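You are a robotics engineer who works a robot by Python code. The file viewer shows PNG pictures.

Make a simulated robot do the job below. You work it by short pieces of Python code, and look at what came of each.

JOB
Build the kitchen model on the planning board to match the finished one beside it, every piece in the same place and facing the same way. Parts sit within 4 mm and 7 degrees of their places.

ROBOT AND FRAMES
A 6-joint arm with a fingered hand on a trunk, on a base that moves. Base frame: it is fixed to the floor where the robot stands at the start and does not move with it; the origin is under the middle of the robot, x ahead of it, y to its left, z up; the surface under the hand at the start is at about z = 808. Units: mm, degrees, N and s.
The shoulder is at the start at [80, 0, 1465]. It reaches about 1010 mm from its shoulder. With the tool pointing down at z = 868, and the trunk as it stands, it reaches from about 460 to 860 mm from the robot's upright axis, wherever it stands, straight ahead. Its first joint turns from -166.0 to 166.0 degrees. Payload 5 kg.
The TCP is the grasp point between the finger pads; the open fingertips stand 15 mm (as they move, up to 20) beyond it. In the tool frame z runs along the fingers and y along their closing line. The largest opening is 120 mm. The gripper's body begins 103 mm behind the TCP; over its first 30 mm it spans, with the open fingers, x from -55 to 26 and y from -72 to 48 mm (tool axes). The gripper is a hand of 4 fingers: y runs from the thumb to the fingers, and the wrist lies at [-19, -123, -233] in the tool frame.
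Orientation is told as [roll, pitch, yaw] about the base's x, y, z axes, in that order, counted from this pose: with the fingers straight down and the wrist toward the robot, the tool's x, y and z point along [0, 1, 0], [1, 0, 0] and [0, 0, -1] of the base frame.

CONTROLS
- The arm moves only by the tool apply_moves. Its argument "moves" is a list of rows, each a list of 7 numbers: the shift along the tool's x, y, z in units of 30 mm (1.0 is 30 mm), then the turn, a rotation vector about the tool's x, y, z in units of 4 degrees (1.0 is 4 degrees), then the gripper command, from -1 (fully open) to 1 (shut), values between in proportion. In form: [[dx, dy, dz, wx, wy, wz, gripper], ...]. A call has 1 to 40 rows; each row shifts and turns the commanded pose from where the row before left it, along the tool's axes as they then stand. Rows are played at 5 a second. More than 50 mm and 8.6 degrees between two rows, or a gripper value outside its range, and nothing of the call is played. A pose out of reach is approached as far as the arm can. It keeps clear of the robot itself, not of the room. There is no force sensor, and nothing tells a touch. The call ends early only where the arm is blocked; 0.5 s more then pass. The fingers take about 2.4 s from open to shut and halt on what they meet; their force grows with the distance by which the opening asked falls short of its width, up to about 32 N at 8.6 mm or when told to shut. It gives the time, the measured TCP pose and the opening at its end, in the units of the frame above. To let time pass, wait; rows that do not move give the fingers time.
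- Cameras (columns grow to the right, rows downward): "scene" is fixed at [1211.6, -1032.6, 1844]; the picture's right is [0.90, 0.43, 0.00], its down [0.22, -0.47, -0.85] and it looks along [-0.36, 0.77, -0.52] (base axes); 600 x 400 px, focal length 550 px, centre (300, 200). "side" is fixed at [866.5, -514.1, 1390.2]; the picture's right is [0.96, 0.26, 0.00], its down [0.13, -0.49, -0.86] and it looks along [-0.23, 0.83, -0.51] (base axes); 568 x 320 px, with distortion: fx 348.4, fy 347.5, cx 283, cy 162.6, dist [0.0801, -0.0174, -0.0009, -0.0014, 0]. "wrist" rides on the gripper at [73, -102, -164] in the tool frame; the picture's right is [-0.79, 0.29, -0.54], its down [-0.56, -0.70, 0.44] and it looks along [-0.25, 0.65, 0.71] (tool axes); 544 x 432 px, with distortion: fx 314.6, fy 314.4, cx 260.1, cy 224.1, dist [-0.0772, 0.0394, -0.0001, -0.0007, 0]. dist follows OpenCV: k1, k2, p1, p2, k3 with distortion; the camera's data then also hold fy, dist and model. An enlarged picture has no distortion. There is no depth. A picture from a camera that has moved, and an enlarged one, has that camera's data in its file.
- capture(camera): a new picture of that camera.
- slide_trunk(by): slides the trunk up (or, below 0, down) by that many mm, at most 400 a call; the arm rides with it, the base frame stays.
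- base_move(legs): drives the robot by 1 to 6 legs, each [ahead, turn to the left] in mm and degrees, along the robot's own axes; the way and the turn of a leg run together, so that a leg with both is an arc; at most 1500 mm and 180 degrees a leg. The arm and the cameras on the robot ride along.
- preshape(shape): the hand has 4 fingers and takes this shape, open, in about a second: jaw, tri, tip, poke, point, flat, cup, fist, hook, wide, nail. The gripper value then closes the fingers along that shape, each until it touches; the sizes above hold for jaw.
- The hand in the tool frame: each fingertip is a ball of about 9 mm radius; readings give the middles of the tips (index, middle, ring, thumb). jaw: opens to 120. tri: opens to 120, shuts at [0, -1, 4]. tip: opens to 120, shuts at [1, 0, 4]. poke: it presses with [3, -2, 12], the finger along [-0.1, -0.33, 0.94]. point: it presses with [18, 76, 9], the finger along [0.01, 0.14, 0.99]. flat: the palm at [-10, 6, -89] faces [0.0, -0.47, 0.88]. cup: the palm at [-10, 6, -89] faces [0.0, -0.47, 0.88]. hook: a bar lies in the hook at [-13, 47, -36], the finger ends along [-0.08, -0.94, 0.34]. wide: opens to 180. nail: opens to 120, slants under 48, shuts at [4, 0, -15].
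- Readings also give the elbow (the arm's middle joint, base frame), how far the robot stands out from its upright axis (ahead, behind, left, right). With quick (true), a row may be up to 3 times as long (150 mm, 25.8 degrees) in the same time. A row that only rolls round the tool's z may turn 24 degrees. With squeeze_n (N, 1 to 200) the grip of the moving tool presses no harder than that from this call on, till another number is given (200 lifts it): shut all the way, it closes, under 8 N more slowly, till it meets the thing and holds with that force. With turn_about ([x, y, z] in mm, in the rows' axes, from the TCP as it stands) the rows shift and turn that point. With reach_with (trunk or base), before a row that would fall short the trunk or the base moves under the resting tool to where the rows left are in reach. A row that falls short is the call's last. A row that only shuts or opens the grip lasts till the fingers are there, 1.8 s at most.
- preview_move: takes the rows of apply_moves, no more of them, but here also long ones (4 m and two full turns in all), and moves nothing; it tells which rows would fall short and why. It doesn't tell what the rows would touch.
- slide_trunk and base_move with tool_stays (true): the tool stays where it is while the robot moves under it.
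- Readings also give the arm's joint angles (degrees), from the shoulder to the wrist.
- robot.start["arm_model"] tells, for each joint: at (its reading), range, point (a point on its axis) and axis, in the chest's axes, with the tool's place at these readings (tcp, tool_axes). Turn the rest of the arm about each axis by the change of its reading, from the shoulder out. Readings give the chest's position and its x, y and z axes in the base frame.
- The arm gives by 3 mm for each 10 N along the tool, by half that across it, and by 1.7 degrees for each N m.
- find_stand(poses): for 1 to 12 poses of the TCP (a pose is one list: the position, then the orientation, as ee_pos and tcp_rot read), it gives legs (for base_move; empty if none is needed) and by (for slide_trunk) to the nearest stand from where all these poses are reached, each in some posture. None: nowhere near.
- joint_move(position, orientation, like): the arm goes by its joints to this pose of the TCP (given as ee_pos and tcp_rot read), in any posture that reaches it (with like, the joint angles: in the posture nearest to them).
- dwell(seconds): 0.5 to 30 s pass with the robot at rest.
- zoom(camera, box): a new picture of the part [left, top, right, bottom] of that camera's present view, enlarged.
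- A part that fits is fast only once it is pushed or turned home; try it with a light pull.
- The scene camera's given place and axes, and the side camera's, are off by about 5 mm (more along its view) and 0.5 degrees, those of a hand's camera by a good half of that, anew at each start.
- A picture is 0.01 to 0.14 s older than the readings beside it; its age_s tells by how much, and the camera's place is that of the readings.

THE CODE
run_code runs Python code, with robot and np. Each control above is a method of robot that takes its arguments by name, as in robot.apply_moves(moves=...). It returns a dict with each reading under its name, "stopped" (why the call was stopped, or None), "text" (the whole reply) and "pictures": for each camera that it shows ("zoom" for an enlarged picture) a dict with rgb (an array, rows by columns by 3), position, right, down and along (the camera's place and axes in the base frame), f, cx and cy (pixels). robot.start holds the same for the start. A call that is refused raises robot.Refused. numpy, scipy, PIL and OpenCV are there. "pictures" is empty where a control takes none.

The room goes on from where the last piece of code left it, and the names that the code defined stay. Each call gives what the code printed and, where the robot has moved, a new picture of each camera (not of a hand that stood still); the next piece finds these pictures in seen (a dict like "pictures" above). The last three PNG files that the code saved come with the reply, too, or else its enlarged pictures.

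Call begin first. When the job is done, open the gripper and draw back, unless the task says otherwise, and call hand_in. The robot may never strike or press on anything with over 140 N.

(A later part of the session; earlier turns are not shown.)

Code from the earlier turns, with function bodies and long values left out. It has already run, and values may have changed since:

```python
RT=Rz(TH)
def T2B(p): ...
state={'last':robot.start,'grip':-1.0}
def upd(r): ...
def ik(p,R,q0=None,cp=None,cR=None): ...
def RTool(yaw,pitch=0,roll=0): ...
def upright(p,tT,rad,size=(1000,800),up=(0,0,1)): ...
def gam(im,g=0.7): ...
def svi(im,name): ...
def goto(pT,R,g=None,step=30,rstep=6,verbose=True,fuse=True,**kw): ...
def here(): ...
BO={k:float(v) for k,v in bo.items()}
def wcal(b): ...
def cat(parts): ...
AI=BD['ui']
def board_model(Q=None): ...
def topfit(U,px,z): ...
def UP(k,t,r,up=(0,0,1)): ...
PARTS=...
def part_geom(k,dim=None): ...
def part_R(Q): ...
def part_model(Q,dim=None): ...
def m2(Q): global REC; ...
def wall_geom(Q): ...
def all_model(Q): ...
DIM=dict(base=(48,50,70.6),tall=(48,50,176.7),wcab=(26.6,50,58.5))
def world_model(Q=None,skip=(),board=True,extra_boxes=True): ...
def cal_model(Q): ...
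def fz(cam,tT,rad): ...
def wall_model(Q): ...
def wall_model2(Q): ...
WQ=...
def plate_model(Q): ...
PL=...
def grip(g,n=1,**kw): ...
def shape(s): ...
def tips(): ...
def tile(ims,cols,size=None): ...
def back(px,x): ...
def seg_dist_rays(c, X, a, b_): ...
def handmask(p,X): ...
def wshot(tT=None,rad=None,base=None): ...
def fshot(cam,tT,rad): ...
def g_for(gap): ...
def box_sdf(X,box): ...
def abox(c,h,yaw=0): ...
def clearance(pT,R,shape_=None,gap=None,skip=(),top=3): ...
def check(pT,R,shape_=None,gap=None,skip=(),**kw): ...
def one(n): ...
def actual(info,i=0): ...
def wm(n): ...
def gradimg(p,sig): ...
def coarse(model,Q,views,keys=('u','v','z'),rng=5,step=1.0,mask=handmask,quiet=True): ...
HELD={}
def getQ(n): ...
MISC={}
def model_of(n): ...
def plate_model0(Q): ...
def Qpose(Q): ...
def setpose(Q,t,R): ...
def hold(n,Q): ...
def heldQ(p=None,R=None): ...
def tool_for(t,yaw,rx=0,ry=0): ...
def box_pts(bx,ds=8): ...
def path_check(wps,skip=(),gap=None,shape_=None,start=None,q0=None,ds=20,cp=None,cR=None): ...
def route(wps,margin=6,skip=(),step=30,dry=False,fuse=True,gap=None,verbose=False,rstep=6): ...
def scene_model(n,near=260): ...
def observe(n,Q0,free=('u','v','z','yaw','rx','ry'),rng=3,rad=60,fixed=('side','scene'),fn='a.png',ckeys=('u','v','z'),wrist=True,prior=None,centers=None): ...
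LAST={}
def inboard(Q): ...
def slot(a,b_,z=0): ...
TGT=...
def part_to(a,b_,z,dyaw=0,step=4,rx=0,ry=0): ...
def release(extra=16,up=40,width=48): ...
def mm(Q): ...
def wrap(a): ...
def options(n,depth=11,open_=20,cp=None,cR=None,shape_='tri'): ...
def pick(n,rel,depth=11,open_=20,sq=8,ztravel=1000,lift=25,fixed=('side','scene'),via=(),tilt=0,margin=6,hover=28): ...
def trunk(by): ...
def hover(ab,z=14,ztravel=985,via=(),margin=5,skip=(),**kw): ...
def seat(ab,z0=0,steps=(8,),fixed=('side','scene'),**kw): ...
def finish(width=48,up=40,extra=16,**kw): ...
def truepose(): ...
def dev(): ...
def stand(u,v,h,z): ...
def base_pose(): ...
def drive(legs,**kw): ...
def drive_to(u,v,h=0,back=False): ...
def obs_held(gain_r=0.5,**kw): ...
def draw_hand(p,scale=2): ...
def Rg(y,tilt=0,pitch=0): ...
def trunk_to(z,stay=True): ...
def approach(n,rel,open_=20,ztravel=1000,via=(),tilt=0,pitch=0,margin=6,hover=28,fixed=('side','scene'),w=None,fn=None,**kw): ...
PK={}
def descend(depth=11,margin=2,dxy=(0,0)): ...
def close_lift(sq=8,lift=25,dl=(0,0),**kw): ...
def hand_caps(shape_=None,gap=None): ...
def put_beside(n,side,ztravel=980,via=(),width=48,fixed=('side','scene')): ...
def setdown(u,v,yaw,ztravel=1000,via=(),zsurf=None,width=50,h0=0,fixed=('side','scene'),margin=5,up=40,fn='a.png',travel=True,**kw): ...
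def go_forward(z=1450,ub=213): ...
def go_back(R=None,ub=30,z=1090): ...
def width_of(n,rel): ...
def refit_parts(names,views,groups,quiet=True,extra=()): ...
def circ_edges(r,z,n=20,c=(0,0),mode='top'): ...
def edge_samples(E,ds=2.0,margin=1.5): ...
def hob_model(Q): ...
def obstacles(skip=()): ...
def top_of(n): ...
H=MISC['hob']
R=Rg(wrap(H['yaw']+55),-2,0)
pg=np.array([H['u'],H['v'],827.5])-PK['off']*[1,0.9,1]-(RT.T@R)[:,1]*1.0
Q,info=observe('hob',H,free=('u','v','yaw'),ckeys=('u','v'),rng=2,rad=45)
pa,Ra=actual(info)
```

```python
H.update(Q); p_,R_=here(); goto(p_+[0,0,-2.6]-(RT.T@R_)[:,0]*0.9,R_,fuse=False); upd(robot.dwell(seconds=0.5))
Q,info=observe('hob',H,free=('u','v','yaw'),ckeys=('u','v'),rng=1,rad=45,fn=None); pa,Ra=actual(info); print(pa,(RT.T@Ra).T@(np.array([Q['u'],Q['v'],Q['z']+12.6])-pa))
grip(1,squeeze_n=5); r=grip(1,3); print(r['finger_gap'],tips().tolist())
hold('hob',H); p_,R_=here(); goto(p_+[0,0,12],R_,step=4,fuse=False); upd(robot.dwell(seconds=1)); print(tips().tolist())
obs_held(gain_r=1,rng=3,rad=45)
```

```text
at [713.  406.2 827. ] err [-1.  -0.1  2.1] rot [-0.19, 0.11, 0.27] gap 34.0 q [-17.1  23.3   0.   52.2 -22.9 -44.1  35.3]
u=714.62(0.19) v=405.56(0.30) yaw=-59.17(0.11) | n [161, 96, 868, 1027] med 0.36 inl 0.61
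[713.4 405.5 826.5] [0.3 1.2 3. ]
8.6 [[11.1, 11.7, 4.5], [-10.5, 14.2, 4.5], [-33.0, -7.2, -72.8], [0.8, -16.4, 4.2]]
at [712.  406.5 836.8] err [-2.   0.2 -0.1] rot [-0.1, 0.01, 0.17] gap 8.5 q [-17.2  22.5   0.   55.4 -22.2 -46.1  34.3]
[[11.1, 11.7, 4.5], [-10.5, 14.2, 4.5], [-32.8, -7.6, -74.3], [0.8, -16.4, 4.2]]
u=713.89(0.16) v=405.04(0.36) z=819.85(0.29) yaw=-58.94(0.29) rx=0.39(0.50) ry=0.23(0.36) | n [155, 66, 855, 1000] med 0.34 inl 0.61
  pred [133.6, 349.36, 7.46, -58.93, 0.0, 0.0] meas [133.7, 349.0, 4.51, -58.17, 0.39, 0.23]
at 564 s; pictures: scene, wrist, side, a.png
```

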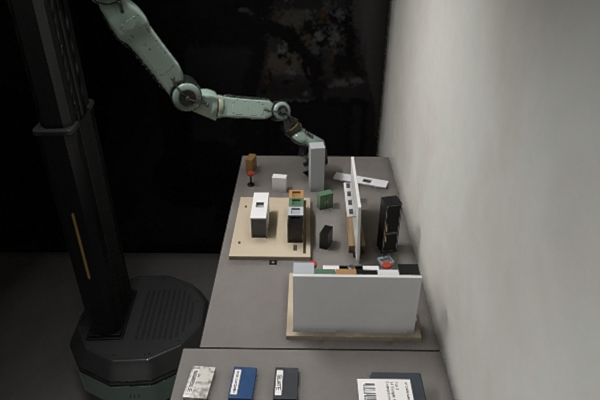

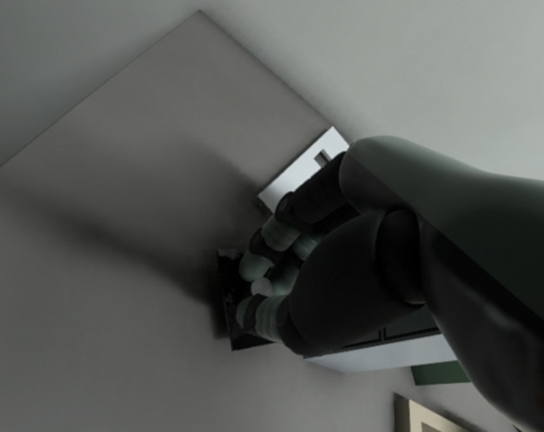

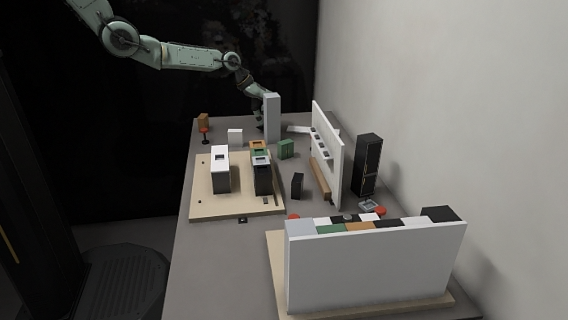

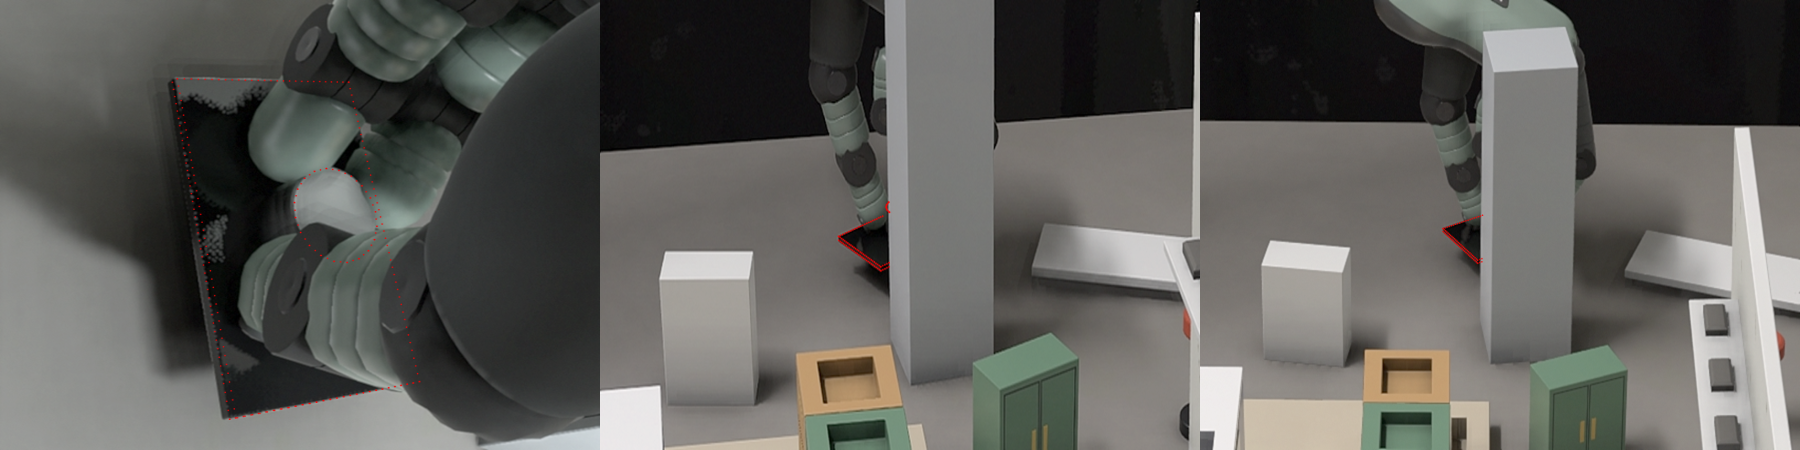

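```python
PL['itop'].update(rx=0,ry=0,z=BO['z']+76.1,trust=True)
def scene_model(n,near=260):
    mo=model_of(n); c=Qpose(getQ(n))[0] if not(HELD and HELD['n']==n) else Qpose(heldQ())[0]
    L=[part_model(p) for k,p in PARTS.items() if k!=n and p.get('trust',True) and np.hypot(p['u']-c[0],p['v']-c[1])<near]+[board_model()]
    L+=[plate_model0(p) for k,p in PL.items() if k!=n and p.get('trust',False)]
    if n!='wall' and WQ.get('trust'): L.append(wall_model(WQ))
    st=cat([x[0] for x in L]); O=obstacles((n,'table','board','room'))
    for k,p in PL.items():
        if k in O: O[k]=plate_model0(p)[1][0]
    ob=list(O.values())
    def m(Q):
        a,b_=mo(Q); return cat([a,st]),b_+ob
    def m1(Q):
        a,b_=mo(Q); return a,b_+ob
    return m,m1
p_,R_=here(); route([(p_+[-5,15,40],R_),([620,420,1000],R_)],step=15,margin=4)
TGT['hob']=(-38.4,0)
hover(TGT['hob'],z=78.2+17,ztravel=1000,via=[([560,200,1000],tool_for([0,0,0],-25)[1])],rad=50)
```

```text
at [ 620.   420.3 1000.1] err [0.  0.3 0.1] rot [-0.1, 0.01, 0.17] gap 9.0 q [-23.    9.2   0.  102.1 -19.3 -79.5  27.3]
at [535.4  59.2 926.1] err [-0.7 -0.1 -1.4] rot [0.08, -0.03, 0.09] gap 8.7 q [ 39.6  10.9   0.   87.8  37.  -95.5 -86.9]
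u=536.28(0.08) v=58.13(0.10) z=910.75(0.14) yaw=-0.74(0.17) rx=-0.56(0.23) ry=-0.58(0.28) | n [1526, 451, 1154, 1685] med 0.30 inl 0.70
  pred [-38.48, -0.01, 95.02, 0.01, 0.01, -0.0] meas [-39.23, -0.26, 95.41, 0.03, -0.56, -0.58]
at 573 s; pictures: scene, wrist, side, a.png
```

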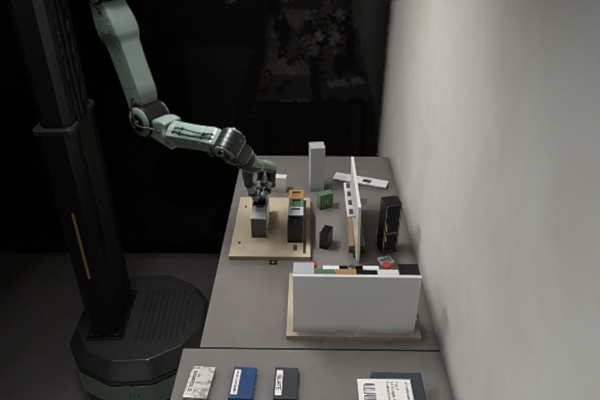

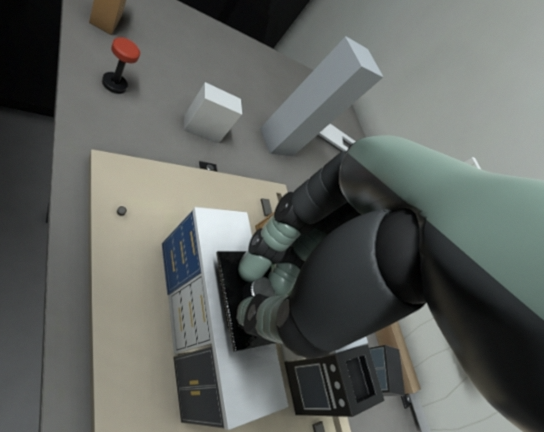

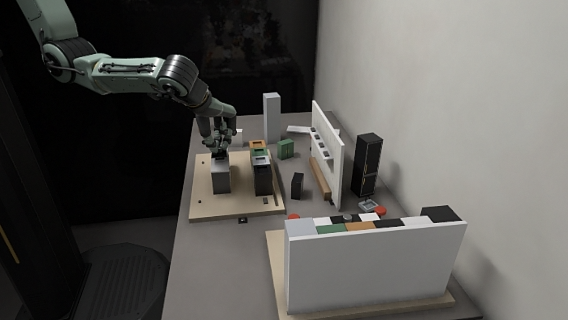

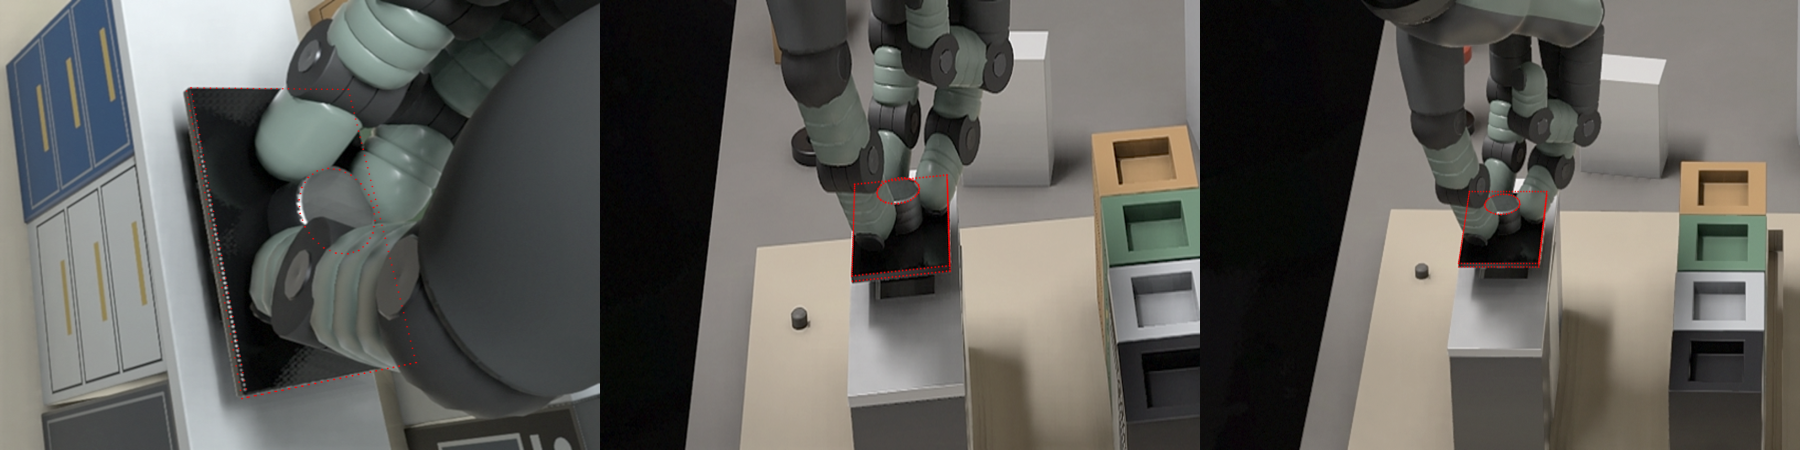

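```python
tgt=TGT['hob']
part_to(*tgt,78.2+11); Q=obs_held(rng=2,rad=50,fn=None)
part_to(*tgt,78.2+5.5,step=2); Q=obs_held(rng=3,rad=50,fn=None)
if inboard(Q)[2]<78.2+7:
    part_to(*tgt,78.2+0.3,step=2); Q=obs_held(rng=2,rad=50)
```

```text
u=537.45(0.08) v=58.46(0.09) z=904.26(0.14) yaw=-0.76(0.16) rx=-0.42(0.22) ry=-0.21(0.27) | n [1471, 430, 1208, 1655] med 0.26 inl 0.73
  pred [-38.4, 0.0, 89.2, 0.0, -0.0, 0.0] meas [-38.07, 0.08, 88.92, 0.01, -0.42, -0.21]
u=536.98(0.08) v=59.27(0.11) z=896.10(0.18) yaw=-1.40(0.18) rx=0.57(0.27) ry=-1.45(0.34) | n [1443, 371, 1163, 1633] med 0.30 inl 0.69
  pred [-38.4, 0.0, 83.7, 0.0, 0.0, 0.0] meas [-38.55, 0.89, 80.75, -0.63, 0.57, -1.45]
u=537.02(0.07) v=58.73(0.11) z=894.10(0.18) yaw=-1.58(0.21) rx=-0.31(0.28) ry=1.09(0.40) | n [1446, 365, 1126, 1631] med 0.31 inl 0.68
  pred [-38.4, -0.0, 78.5, 0.0, 0.0, 0.0] meas [-38.5, 0.35, 78.76, -0.81, -0.31, 1.09]
at 577 s; pictures: scene, wrist, side, a.png
```

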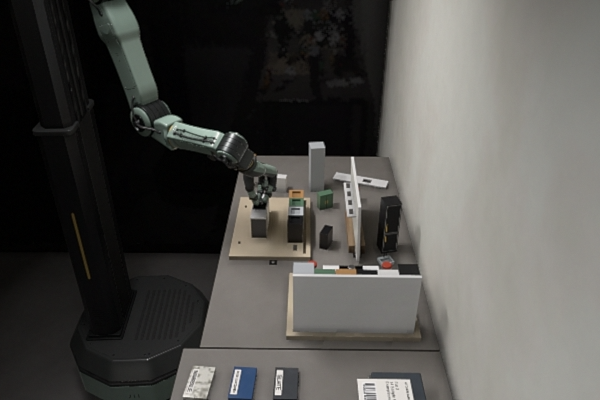

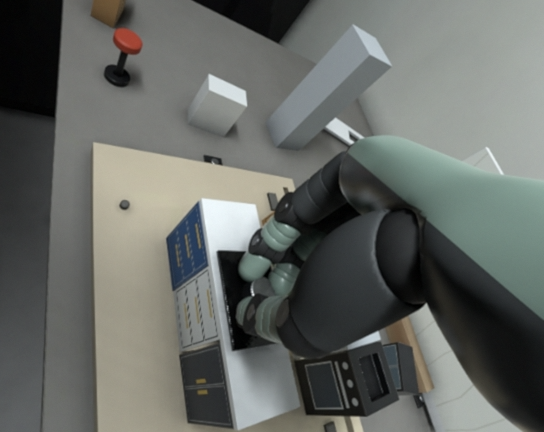

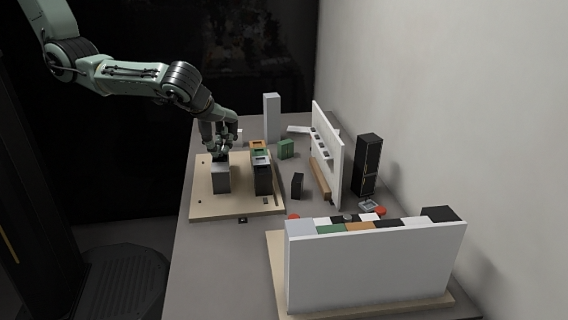

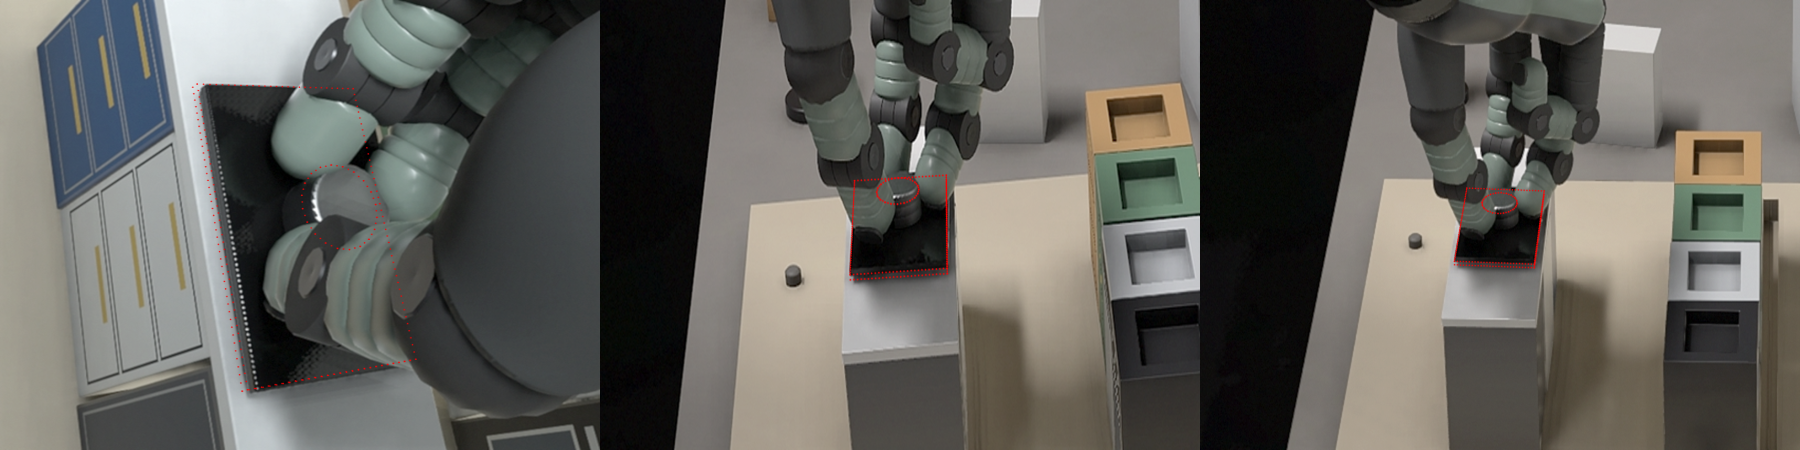

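```python
p_,R_=here(); goto(p_+[0,0,-2.5],R_,step=2,fuse=False); upd(robot.dwell(seconds=0.5))
release(14,35,19)
H.update(z=BO['z']+78.1,rx=0,ry=0)
Q,info=observe('hob',H,rng=3,rad=50); print(inboard(Q)); H.update(Q)
svi(gam(upright(LAST['V'][1],slot(AI,0,80),45)['rgb']),'b.png')
```

```text
at [536.7  58.2 911.7] err [-0.3 -0.3  0.5] rot [-0.03, -0.13, -0.21] gap 9.3 q [ 39.4  11.6   0.   84.2  36.6 -93.8 -87.8]
u=537.83(0.04) v=58.34(0.06) z=894.87(0.07) yaw=-2.30(0.09) rx=0.06(0.11) ry=0.31(0.14) | n [1600, 456, 1246, 1853] med 0.32 inl 0.67
[-37.69, -0.03, 79.53, -1.53, 0.06, 0.31]
at 581 s; pictures: scene, wrist, side, a.png, b.png
```

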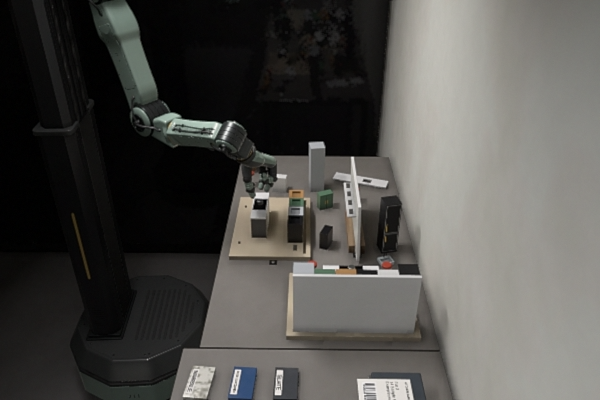

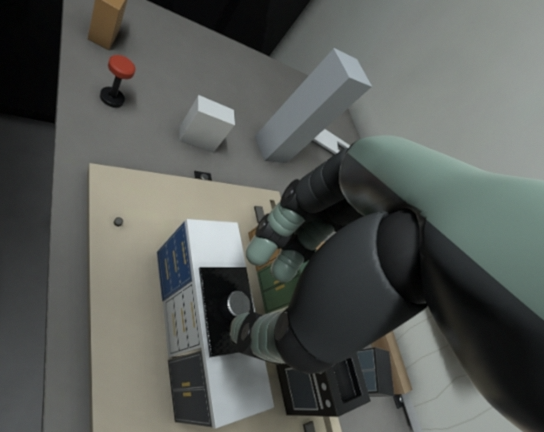

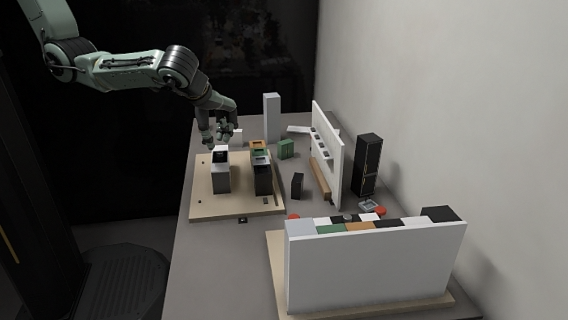

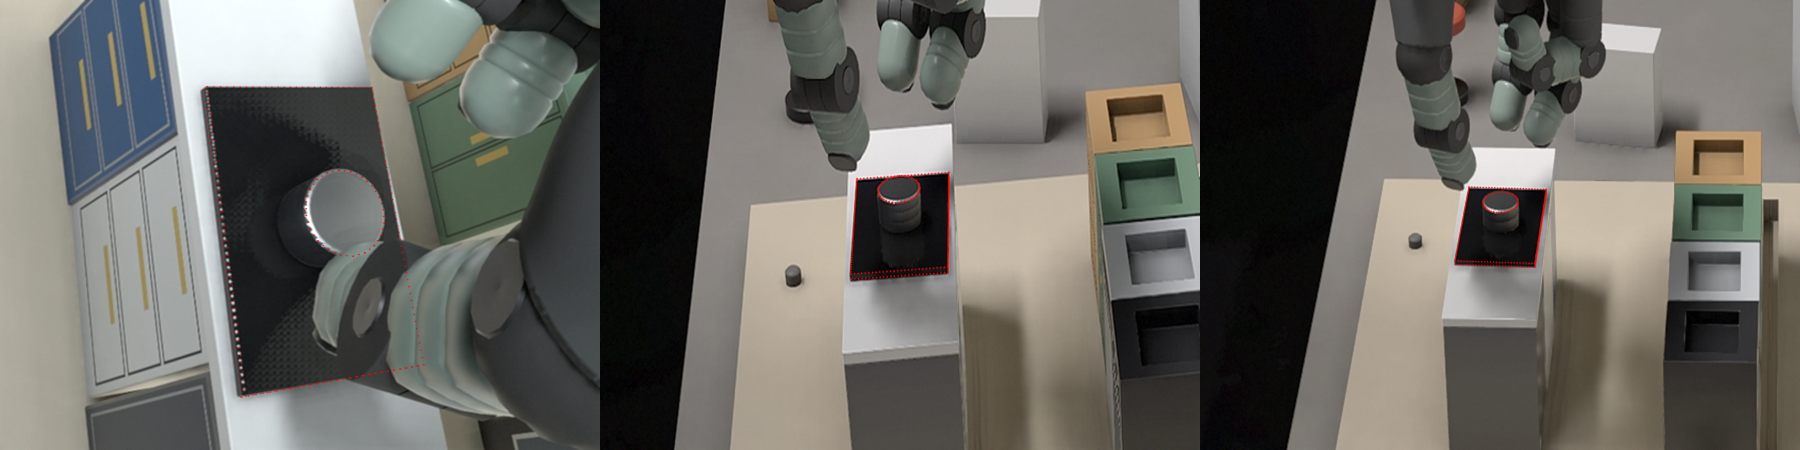

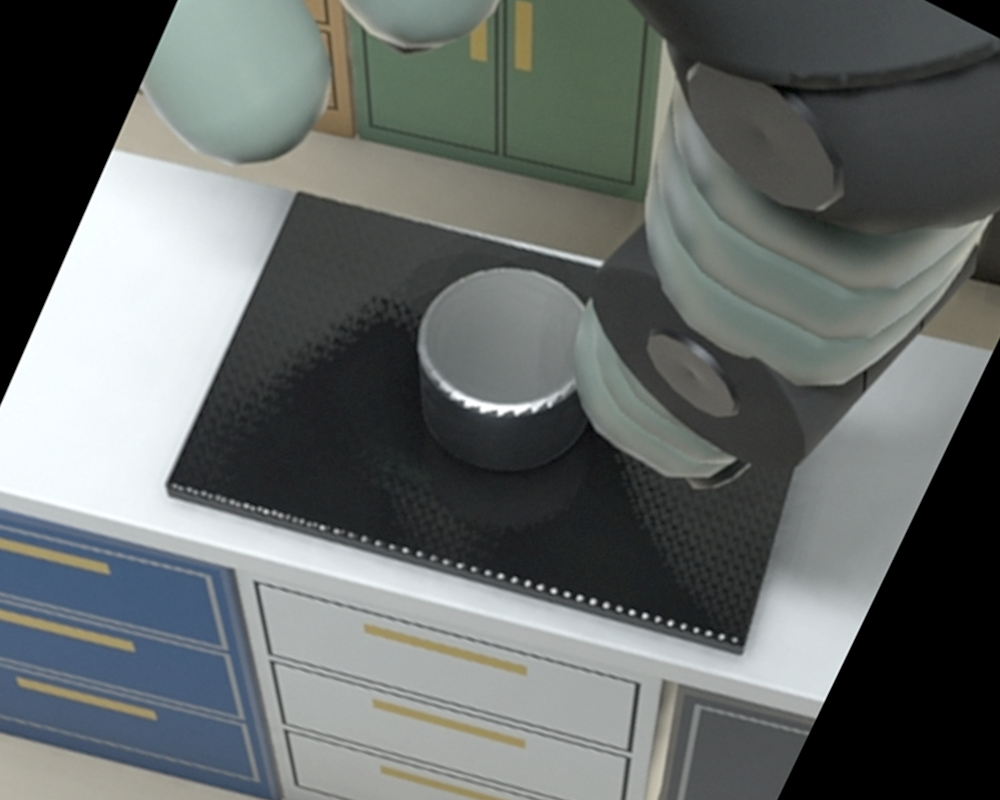

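```python
H['t']=3
go_forward(1450)
approach('counter',180,open_=14,ztravel=1000,via=[([880,380,1050],RTool(50))],hover=28,pitch=-1.3,fn='a.png',rad=110)
```

```text
at [ 609.6  229.3 1060. ] err [-0.9 -0.7  0. ] rot [-0.2, -0.2, -0.3] gap 33.2 q [  5.3   5.2   0.  118.    1.2 -86.1  -2. ]
base [ 214.7  233.5 1541.6] 2.6 [96.8, 302.6, 27.8] tcp [ 798.1  235.8 1060.3]
at [ 901.6  230.9 1059.6] err [ 1.6  0.9 -0.4] rot [-0.25, 0.26, -0.1] gap 33.2 q [  7.9  19.6   0.   97.9   9.  -81.8 -13.8]
chest [93.6, 301.3, 1448.8] tcp [ 901.5  230.8 1059.9] [8.0, 25.6, 0.0, 105.6, 8.9, -95.3, -11.6]
at [894.8 366.2 836.8] err [ 1.   0.9 -0.8] rot [0.25, -0.19, 0.05] gap 62.7 q [  2.5  30.1   0.   58.2  37.1 -76.5 -75.5]
u=894.00(0.07) v=366.01(0.06) yaw=-109.54(0.05) | n [278, 278, 804, 1004] med 0.21 inl 0.80
moved by [0.3 0.8 0. ] off [0.8 1.8 0.8]
at 599 s; pictures: scene, wrist, side, a.png
```

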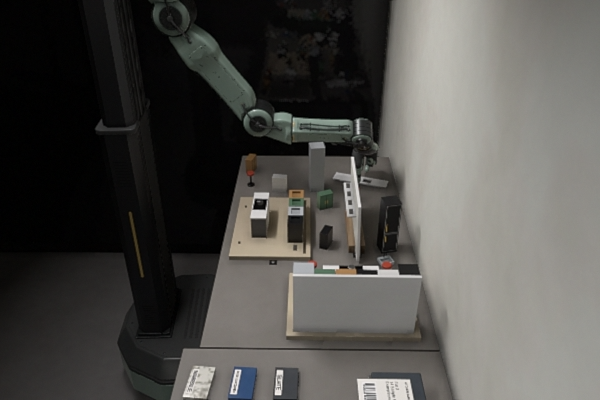

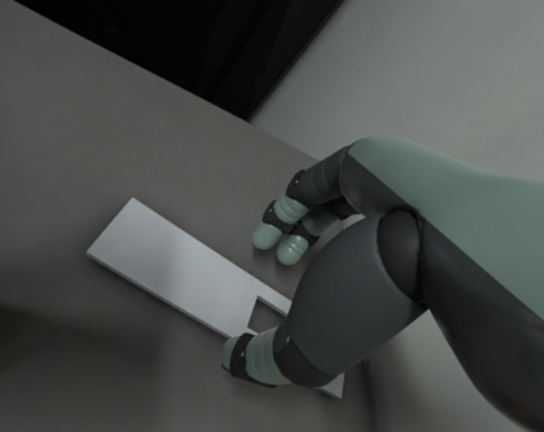

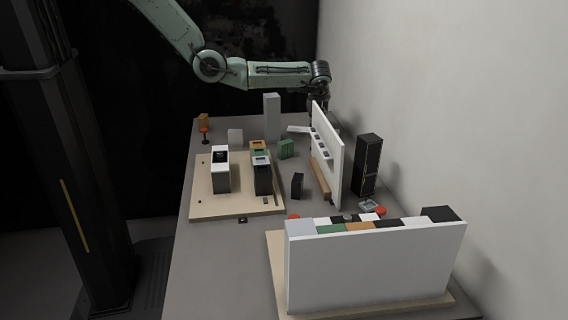

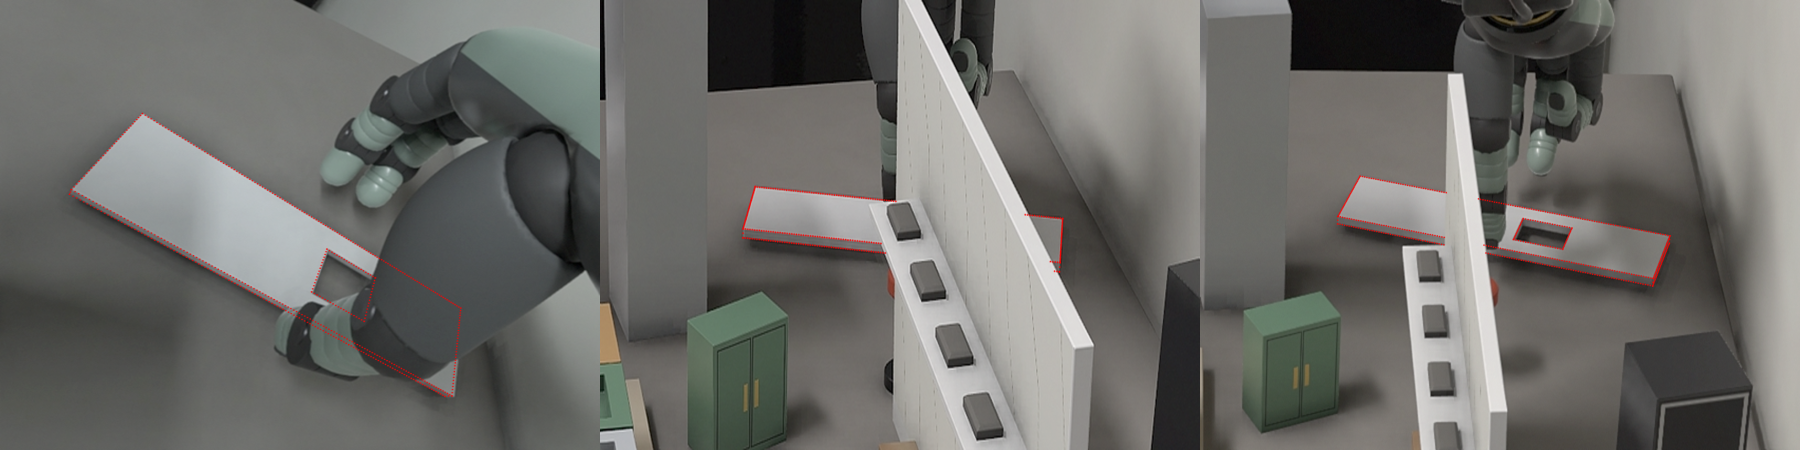

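```python
def plate_grab(n,dxy=(0,0),zt=815.3,rad=110,sq=7):
    descend(depth=PK['top']-zt-1.5,margin=1,dxy=dxy); upd(robot.dwell(seconds=0.5))
    Q,info=observe(n,getQ(n),free=('u','v','yaw'),rng=0,rad=rad,fn=None,fixed=PK['fixed']); pa,_=actual(info); getQ(n).update(Q); print('actual',pa)
    p_,R_=here(); goto(p_+[0,0,zt-pa[2]],R_,fuse=False,verbose=False); upd(robot.dwell(seconds=0.5))
    Q,info=observe(n,getQ(n),free=('u','v','yaw'),rng=0,rad=rad,fn=None,fixed=PK['fixed']); pa,_=actual(info); print('actual',pa)
    Q=close_lift(sq=sq,lift=14,rad=rad); pa,_=actual(LAST['info']); print('ball centres above plate top',pa[2]-4.7-Q['z']); return Q
plate_grab('counter',dxy=(-1.9,0.7))
```

```text
at [891.1 367.9 817.2] err [-0.9  1.4  0.9] rot [0.16, -0.16, 0.04] gap 62.8 q [  2.4  30.    0.   54.9  37.6 -73.7 -77.7]
u=893.98(0.07) v=366.04(0.06) yaw=-109.51(0.05) | n [114, 113, 794, 1014] med 0.21 inl 0.78
actual [889.7 365.9 815.7]
u=893.97(0.07) v=366.05(0.06) yaw=-109.52(0.05) | n [266, 266, 791, 1014] med 0.20 inl 0.79
actual [891.5 367.5 817.2]
gap 43.8 [[10.2, 27.7, 4.8], [-11.0, 27.8, 4.6], [-32.6, -6.5, -76.1], [-0.1, -35.8, 2.2]]
u=893.72(0.09) v=364.81(0.41) z=823.30(0.22) yaw=-109.46(0.09) rx=0.12(0.06) ry=-0.83(0.07) | n [241, 241, 802, 949] med 0.17 inl 0.82
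  pred [313.32, 309.56, 8.26, -108.74, -0.0, 0.0] meas [314.06, 311.19, 7.95, -108.69, 0.12, -0.83]
ball centres above plate top 2.313551478026966
at 605 s; pictures: scene, wrist, side, a.png
```

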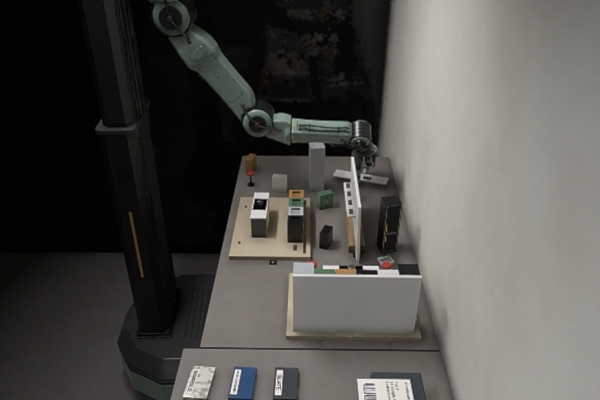

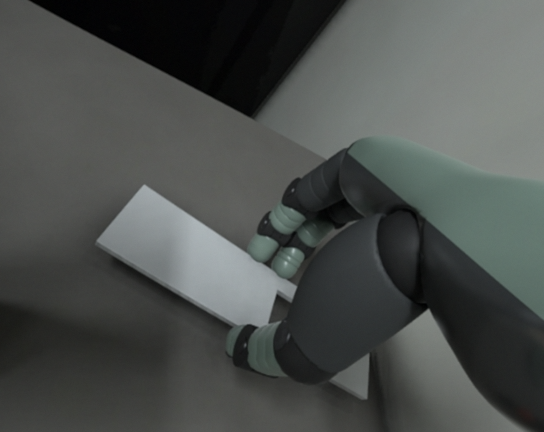

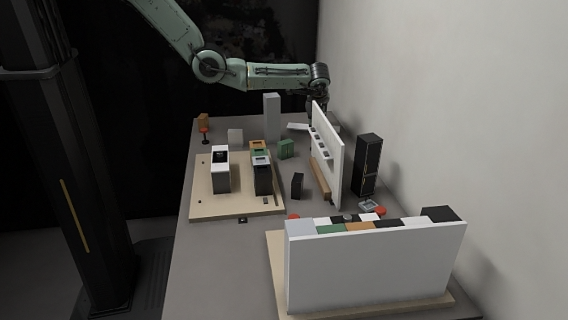

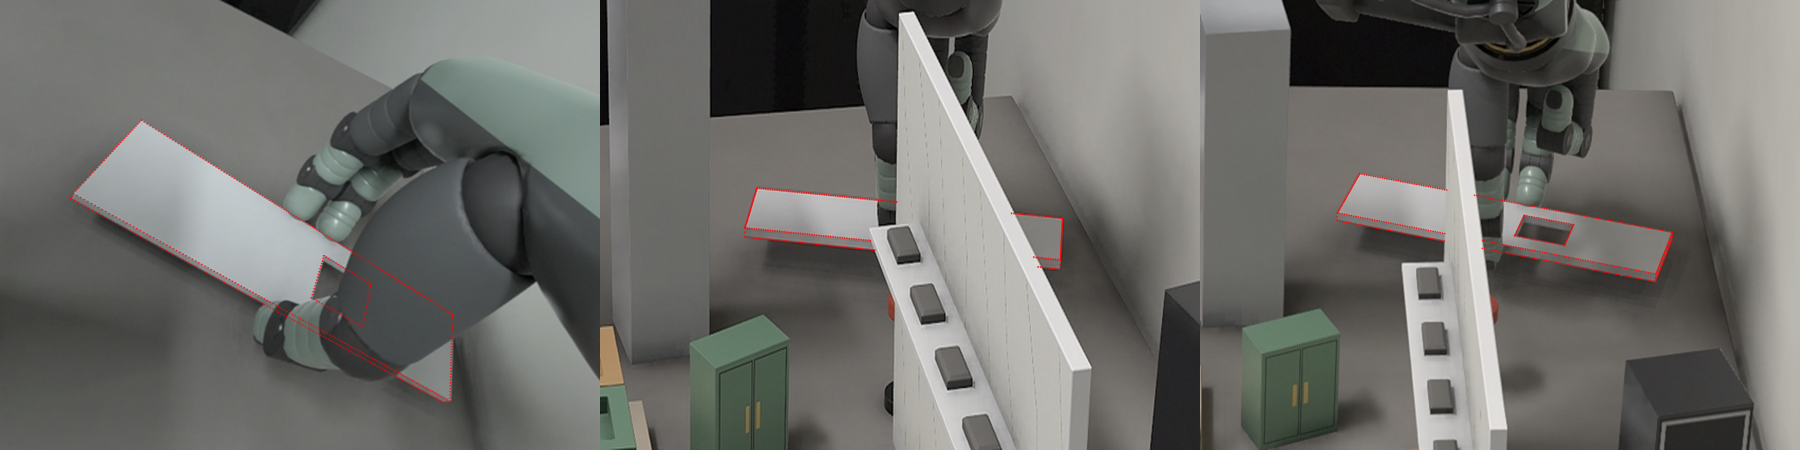

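```python
p_,R_=here()
for u,v,y in[(850,470,-70),(840,480,-65),(860,470,-75)]:
    pt,Rt_=tool_for([u,v,825],y); print(u,v,y,path_check([(p_+[0,0,25],R_),(np.r_[880,440,p_[2]+25],R_),(np.r_[pt[:2],p_[2]+25],Rt_),(pt,Rt_)]))
    check([u,v,815],RTool(y),'tri',64,('counter','table'),q0=[-30,40,0,40,-35,-90,100]); check([u,v,930],RTool(y),'tri',64,('counter','table'),q0=[-30,40,0,40,-35,-90,100])
```

```text
850 470 -70 {'e': 0.0, 'dq': np.float64(9.1), 'clear': [(16.4, 'hand', 'table', 3), (20.2, 'held', 'table', 3), (30.5, 'held', 'room', 0), (41.0, 'hand', 'tgrey', 1)], 'q': array([  -8. ,   44.1,    0. ,   31.1,   38.7,  -84.4, -106.4]), 'q6': (np.float64(-89.5), np.float64(-75.6)), 'elb': np.float64(31.1)}
chk [850 470 815] q [-31.8  37.1   0.   42.4 -35.6 -90.2 107.8] e 0.0 elbow [ 519.9  393.6 1147.7] [(102.6, 'tgrey', 16), (133.4, 'room', 21), (154.6, 'stool2', 7)]
chk [850 470 930] q [ -31.8   34.6    0.    66.5  -37.7 -107.5   94.8] e 0.0 elbow [ 508.6  385.8 1135.6] [(105.6, 'tgrey', 11), (133.4, 'room', 21), (183.3, 'stool2', 7)]
840 480 -65 {'e': 0.0, 'dq': np.float64(9.8), 'clear': [(16.4, 'hand', 'table', 3), (20.2, 'held', 'table', 3), (30.5, 'held', 'room', 0), (41.0, 'hand', 'tgrey', 1)], 'q': array([  -9.4,   45.4,    0. ,   28.6,   38.1,  -85.6, -109.9]), 'q6': (np.float64(-91.0), np.float64(-75.6)), 'elb': np.float64(28.6)}
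chk [840 480 815] q [-33.3  33.9   0.   48.3 -36.2 -90.2 103.4] e 0.0 elbow [ 501.9  388.9 1132.5] [(104.6, 'tgrey', 16), (138.7, 'room', 4), (165.9, 'stool2', 7)]
chk [840 480 930] q [ -33.3   32.3    0.    70.4  -38.1 -106.7   90.8] e 0.0 elbow [ 494.9  383.9 1125.7] [(107.7, 'tgrey', 11), (138.7, 'room', 4), (193.2, 'stool2', 7)]
860 470 -75 {'e': 0.0, 'dq': np.float64(8.7), 'clear': [(16.4, 'hand', 'table', 3), (20.2, 'held', 'table', 3), (30.5, 'held', 'room', 0), (41.0, 'hand', 'tgrey', 1)], 'q': array([  -7.6,   43.6,    0. ,   32.1,   39.4,  -82. , -102.6]), 'q6': (np.float64(-86.9), np.float64(-75.6)), 'elb': np.float64(32.1)}
chk [860 470 815] q [-31.2  43.1   0.   31.  -34.7 -88.2 114.4] e 0.0 elbow [ 546.6  407.7 1178.2] [(108.6, 'tgrey', 16), (111.6, 'room', 21), (153.8, 'stool2', 7)]
chk [860 470 930] q [ -31.2   38.     0.    60.4  -36.8 -108.   100.1] e 0.0 elbow [ 525.3  393.4 1151.8] [(111.6, 'room', 21), (111.7, 'tgrey', 11), (182.7, 'stool2', 7)]
at 605 s; pictures: none, as the robot has not moved
```

```python
p_,R_=here()
setdown(845,472,-68,ztravel=p_[2]+25,via=[(np.r_[880,440,p_[2]+25],R_)],h0=9.6+0.7,fn='b.png',rad=110,up=30)
PL['counter']['z']=809.6
p_,R_=here()
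route([(np.r_[p_[:2],930],R_),([850,480,1010],RTool(60)),([850,480,1020],RTool(0))])
approach('counter',0,open_=14,ztravel=930,hover=28,pitch=-1.3,fn='a.png',rad=110)
```

```text
at [840.7 472.5 827.3] err [-1.9  0.5  0.4] rot [0.02, -0.13, -0.02] gap 25.5 q [  -8.4   43.6    0.    31.4   38.4  -85.1 -107.8]
u=842.98(0.33) v=469.37(0.73) z=818.36(0.41) yaw=-67.47(0.22) rx=-0.26(0.23) ry=0.52(0.36) | n [48, 45, 580, 437] med 0.38 inl 0.61
  pred [263.67, 417.77, 5.01, -67.23, 0.02, -0.0] meas [261.91, 415.06, 3.01, -66.7, -0.26, 0.52]
!! off by [ 1.7 -1.7  7.9] t: 611.6
ee_pos: [566.9, 786.2, 826.1]
tcp_rot: [0.0, -1.4, 136.9]
finger_gap: 2.3
shape: tri
fingertips: [[10.7, 1.6, 4.2], [-10.5, 5.5, 3.5], [-33.0, -5.9, -75.1], [3.1, -10.5, 2.0]]
joint angles: [-8.8, 45.9, 0.0, 26.7, 37.9, -82.7, -108.9]
elbow: [422.1, 526.8, 1191.2]
joints allow a turn about the tool's z of: [200.0, 0.0]
trunk travel left (down, up): [-728.0, 112.0]
robot x, y, heading: [96.6, 302.5, 27.8]
stands out: [751.0, 296.0, 338.0, 338.0]
chest position: [94.2, 300.1, 1448.7]
chest axes: [[0.8861, 0.4634, 0.0016], [-0.4634, 0.8861, 0.0013], [-0.0008, -0.0019, 1.0]]
!! off by [-2.2  1.5 -8.5] t: 615.1
ee_pos: [564.3, 786.6, 847.6]
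tcp_rot: [0.0, -1.9, 137.0]
finger_gap: 66.8
shape: tri
fingertips: [[10.9, 43.6, 4.0], [-11.1, 42.0, 5.0], [-33.1, -8.7, -65.1], [0.0, -44.4, 3.9]]
joint angles: [-8.6, 41.8, 0.0, 38.8, 38.1, -89.2, -104.2]
elbow: [406.2, 517.2, 1171.7]
joints allow a turn about the tool's z of: [210.0, -10.0]
trunk travel left (down, up): [-728.0, 112.0]
robot x, y, heading: [96.7, 302.6, 27.8]
stands out: [749.0, 296.0, 338.0, 338.0]
chest position: [93.4, 302.3, 1448.5]
chest axes: [[0.886, 0.4637, -0.0001], [-0.4637, 0.886, -0.0001], [0.0, 0.0001, 1.0]]
u=843.30(0.10) v=468.09(0.06) yaw=-66.99(0.05) | n [286, 290, 825, 819] med 0.18 inl 0.85
at [ 848.   480.3 1021.5] err [-2.   0.3  1.5] rot [0.0, 0.0, -0.3] gap 66.8 q [-24.8  22.1   0.  103.8 -16.2 -92.2  22.2]
at [843.5 468.5 838.2] err [0.2 0.4 0.6] rot [-0.09, -0.04, -0.11] gap 63.9 q [-32.7  33.    0.   53.5 -37.5 -94.9 102. ]
u=843.55(0.12) v=469.42(0.07) yaw=-67.01(0.05) | n [293, 320, 742, 767] med 0.19 inl 0.82
moved by [ 0.2  1.3 -0. ] off [0.6 1.8 1. ]
at 626 s; pictures: scene, wrist, side, b.png, a.png
```

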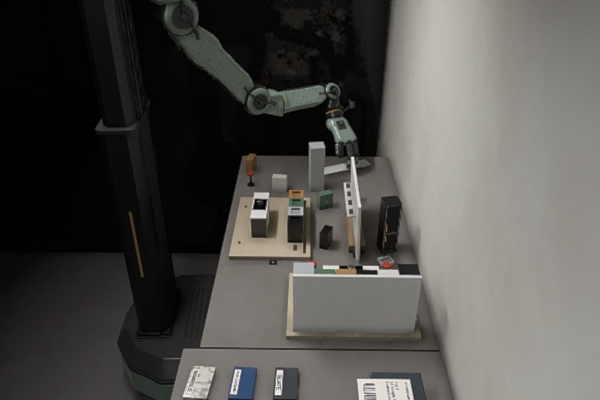

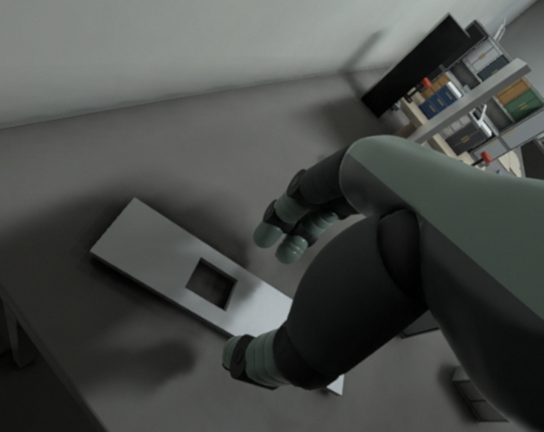

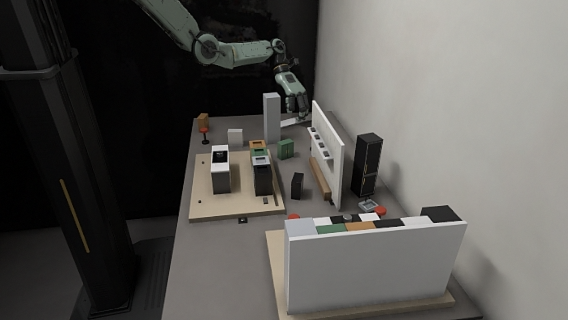

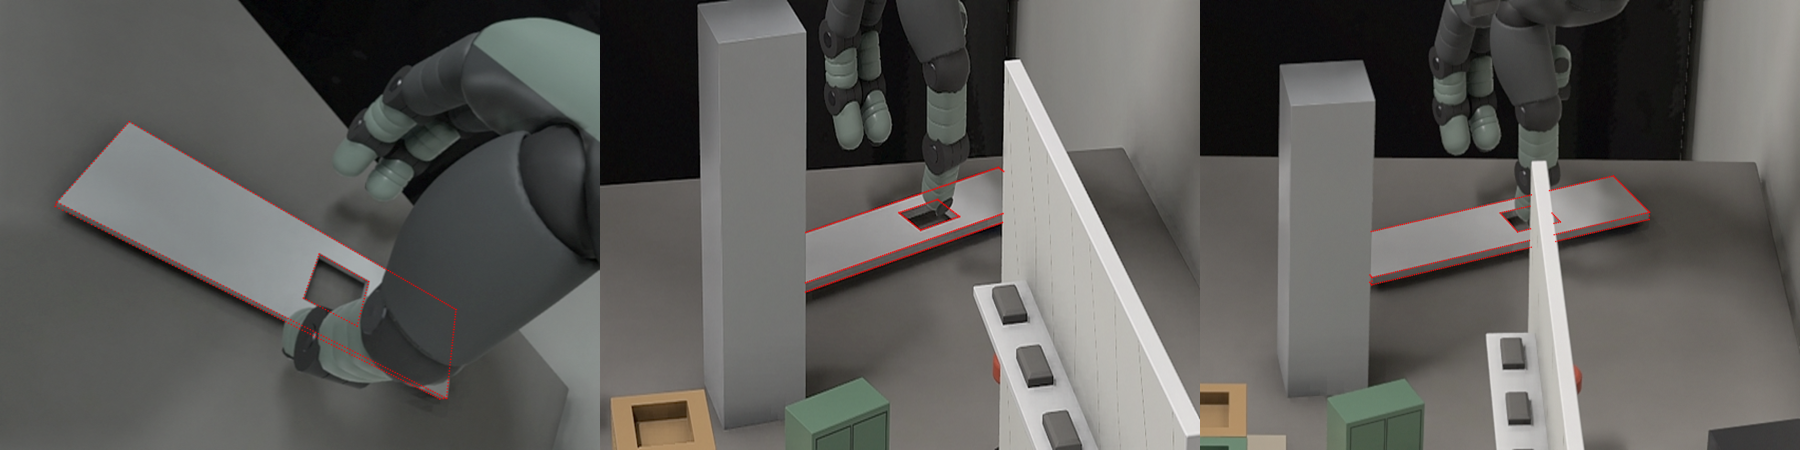

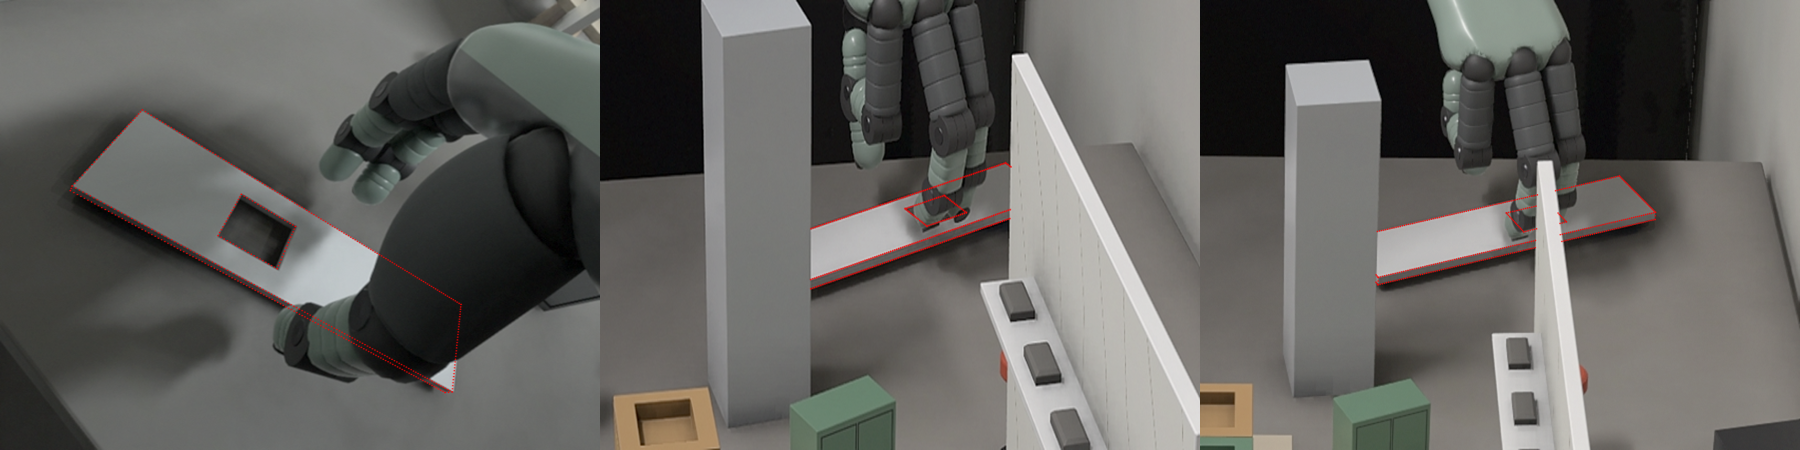

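```python
Qc=PL['counter']; bdir=np.array([np.cos(np.radians(Qc['yaw']+90)),np.sin(np.radians(Qc['yaw']+90))])
PK['pitch']=-2.2; PK['off']=PK['off']/0.6*0.9
descend(depth=PK['top']-813.0,margin=1,dxy=-2*bdir); upd(robot.dwell(seconds=0.5)); print(tips().tolist())
def rel_held(Q,info):
    pa,Ra=actual(info); Rt=RT.T@Ra; t,Rp=Qpose(Q); tp=tips()
    W=(tp[[0,1,3]]@Rt.T+pa-t)@Rp
    print('tcp',pa,'tips in part frame',np.round(W,1).tolist(),'gap',state['last']['finger_gap'])
Q,info=observe('counter',Qc,free=('u','v','yaw'),rng=0,rad=110,fn=None); rel_held(Q,info)
Q=close_lift(sq=8,lift=9,rad=110); rel_held(Q,LAST['info'])
```

```text
at [843.1 466.8 815.9] err [1.6 0.5 3.8] rot [0.34, -0.29, -0.08] gap 63.9 q [-32.9  33.9   0.   47.7 -38.  -91.  105.3]
[[10.6, 41.3, 5.1], [-10.7, 41.4, 5.8], [-33.1, -8.7, -65.1], [-0.9, -41.7, 3.3]]
u=843.48(0.11) v=469.39(0.07) yaw=-67.02(0.05) | n [184, 186, 667, 703] med 0.22 inl 0.77
tcp [843.1 466.6 818.1] tips in part frame [[43.9, 9.2, 4.9], [44.0, -12.1, 4.0], [-39.2, -2.3, 3.9]] gap 64.5
gap 41.4 [[11.7, 25.1, 3.8], [-11.9, 25.1, 5.6], [-32.7, -6.7, -75.2], [-0.7, -39.2, 2.7]]
u=841.60(0.30) v=472.11(0.51) z=815.00(0.26) yaw=-67.17(0.10) rx=0.50(0.07) ry=-0.95(0.15) | n [211, 203, 648, 588] med 0.43 inl 0.57
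  pred [260.05, 420.65, 3.26, -66.24, 0.0, 0.0] meas [260.49, 417.78, -0.34, -66.4, 0.5, -0.95]
tcp [842.3 465.9 820. ] tips in part frame [[31.2, 10.0, 1.6], [31.3, -13.6, -0.0], [-31.2, -2.8, 0.1]] gap 40.3
at 632 s; pictures: scene, wrist, side, a.png
```

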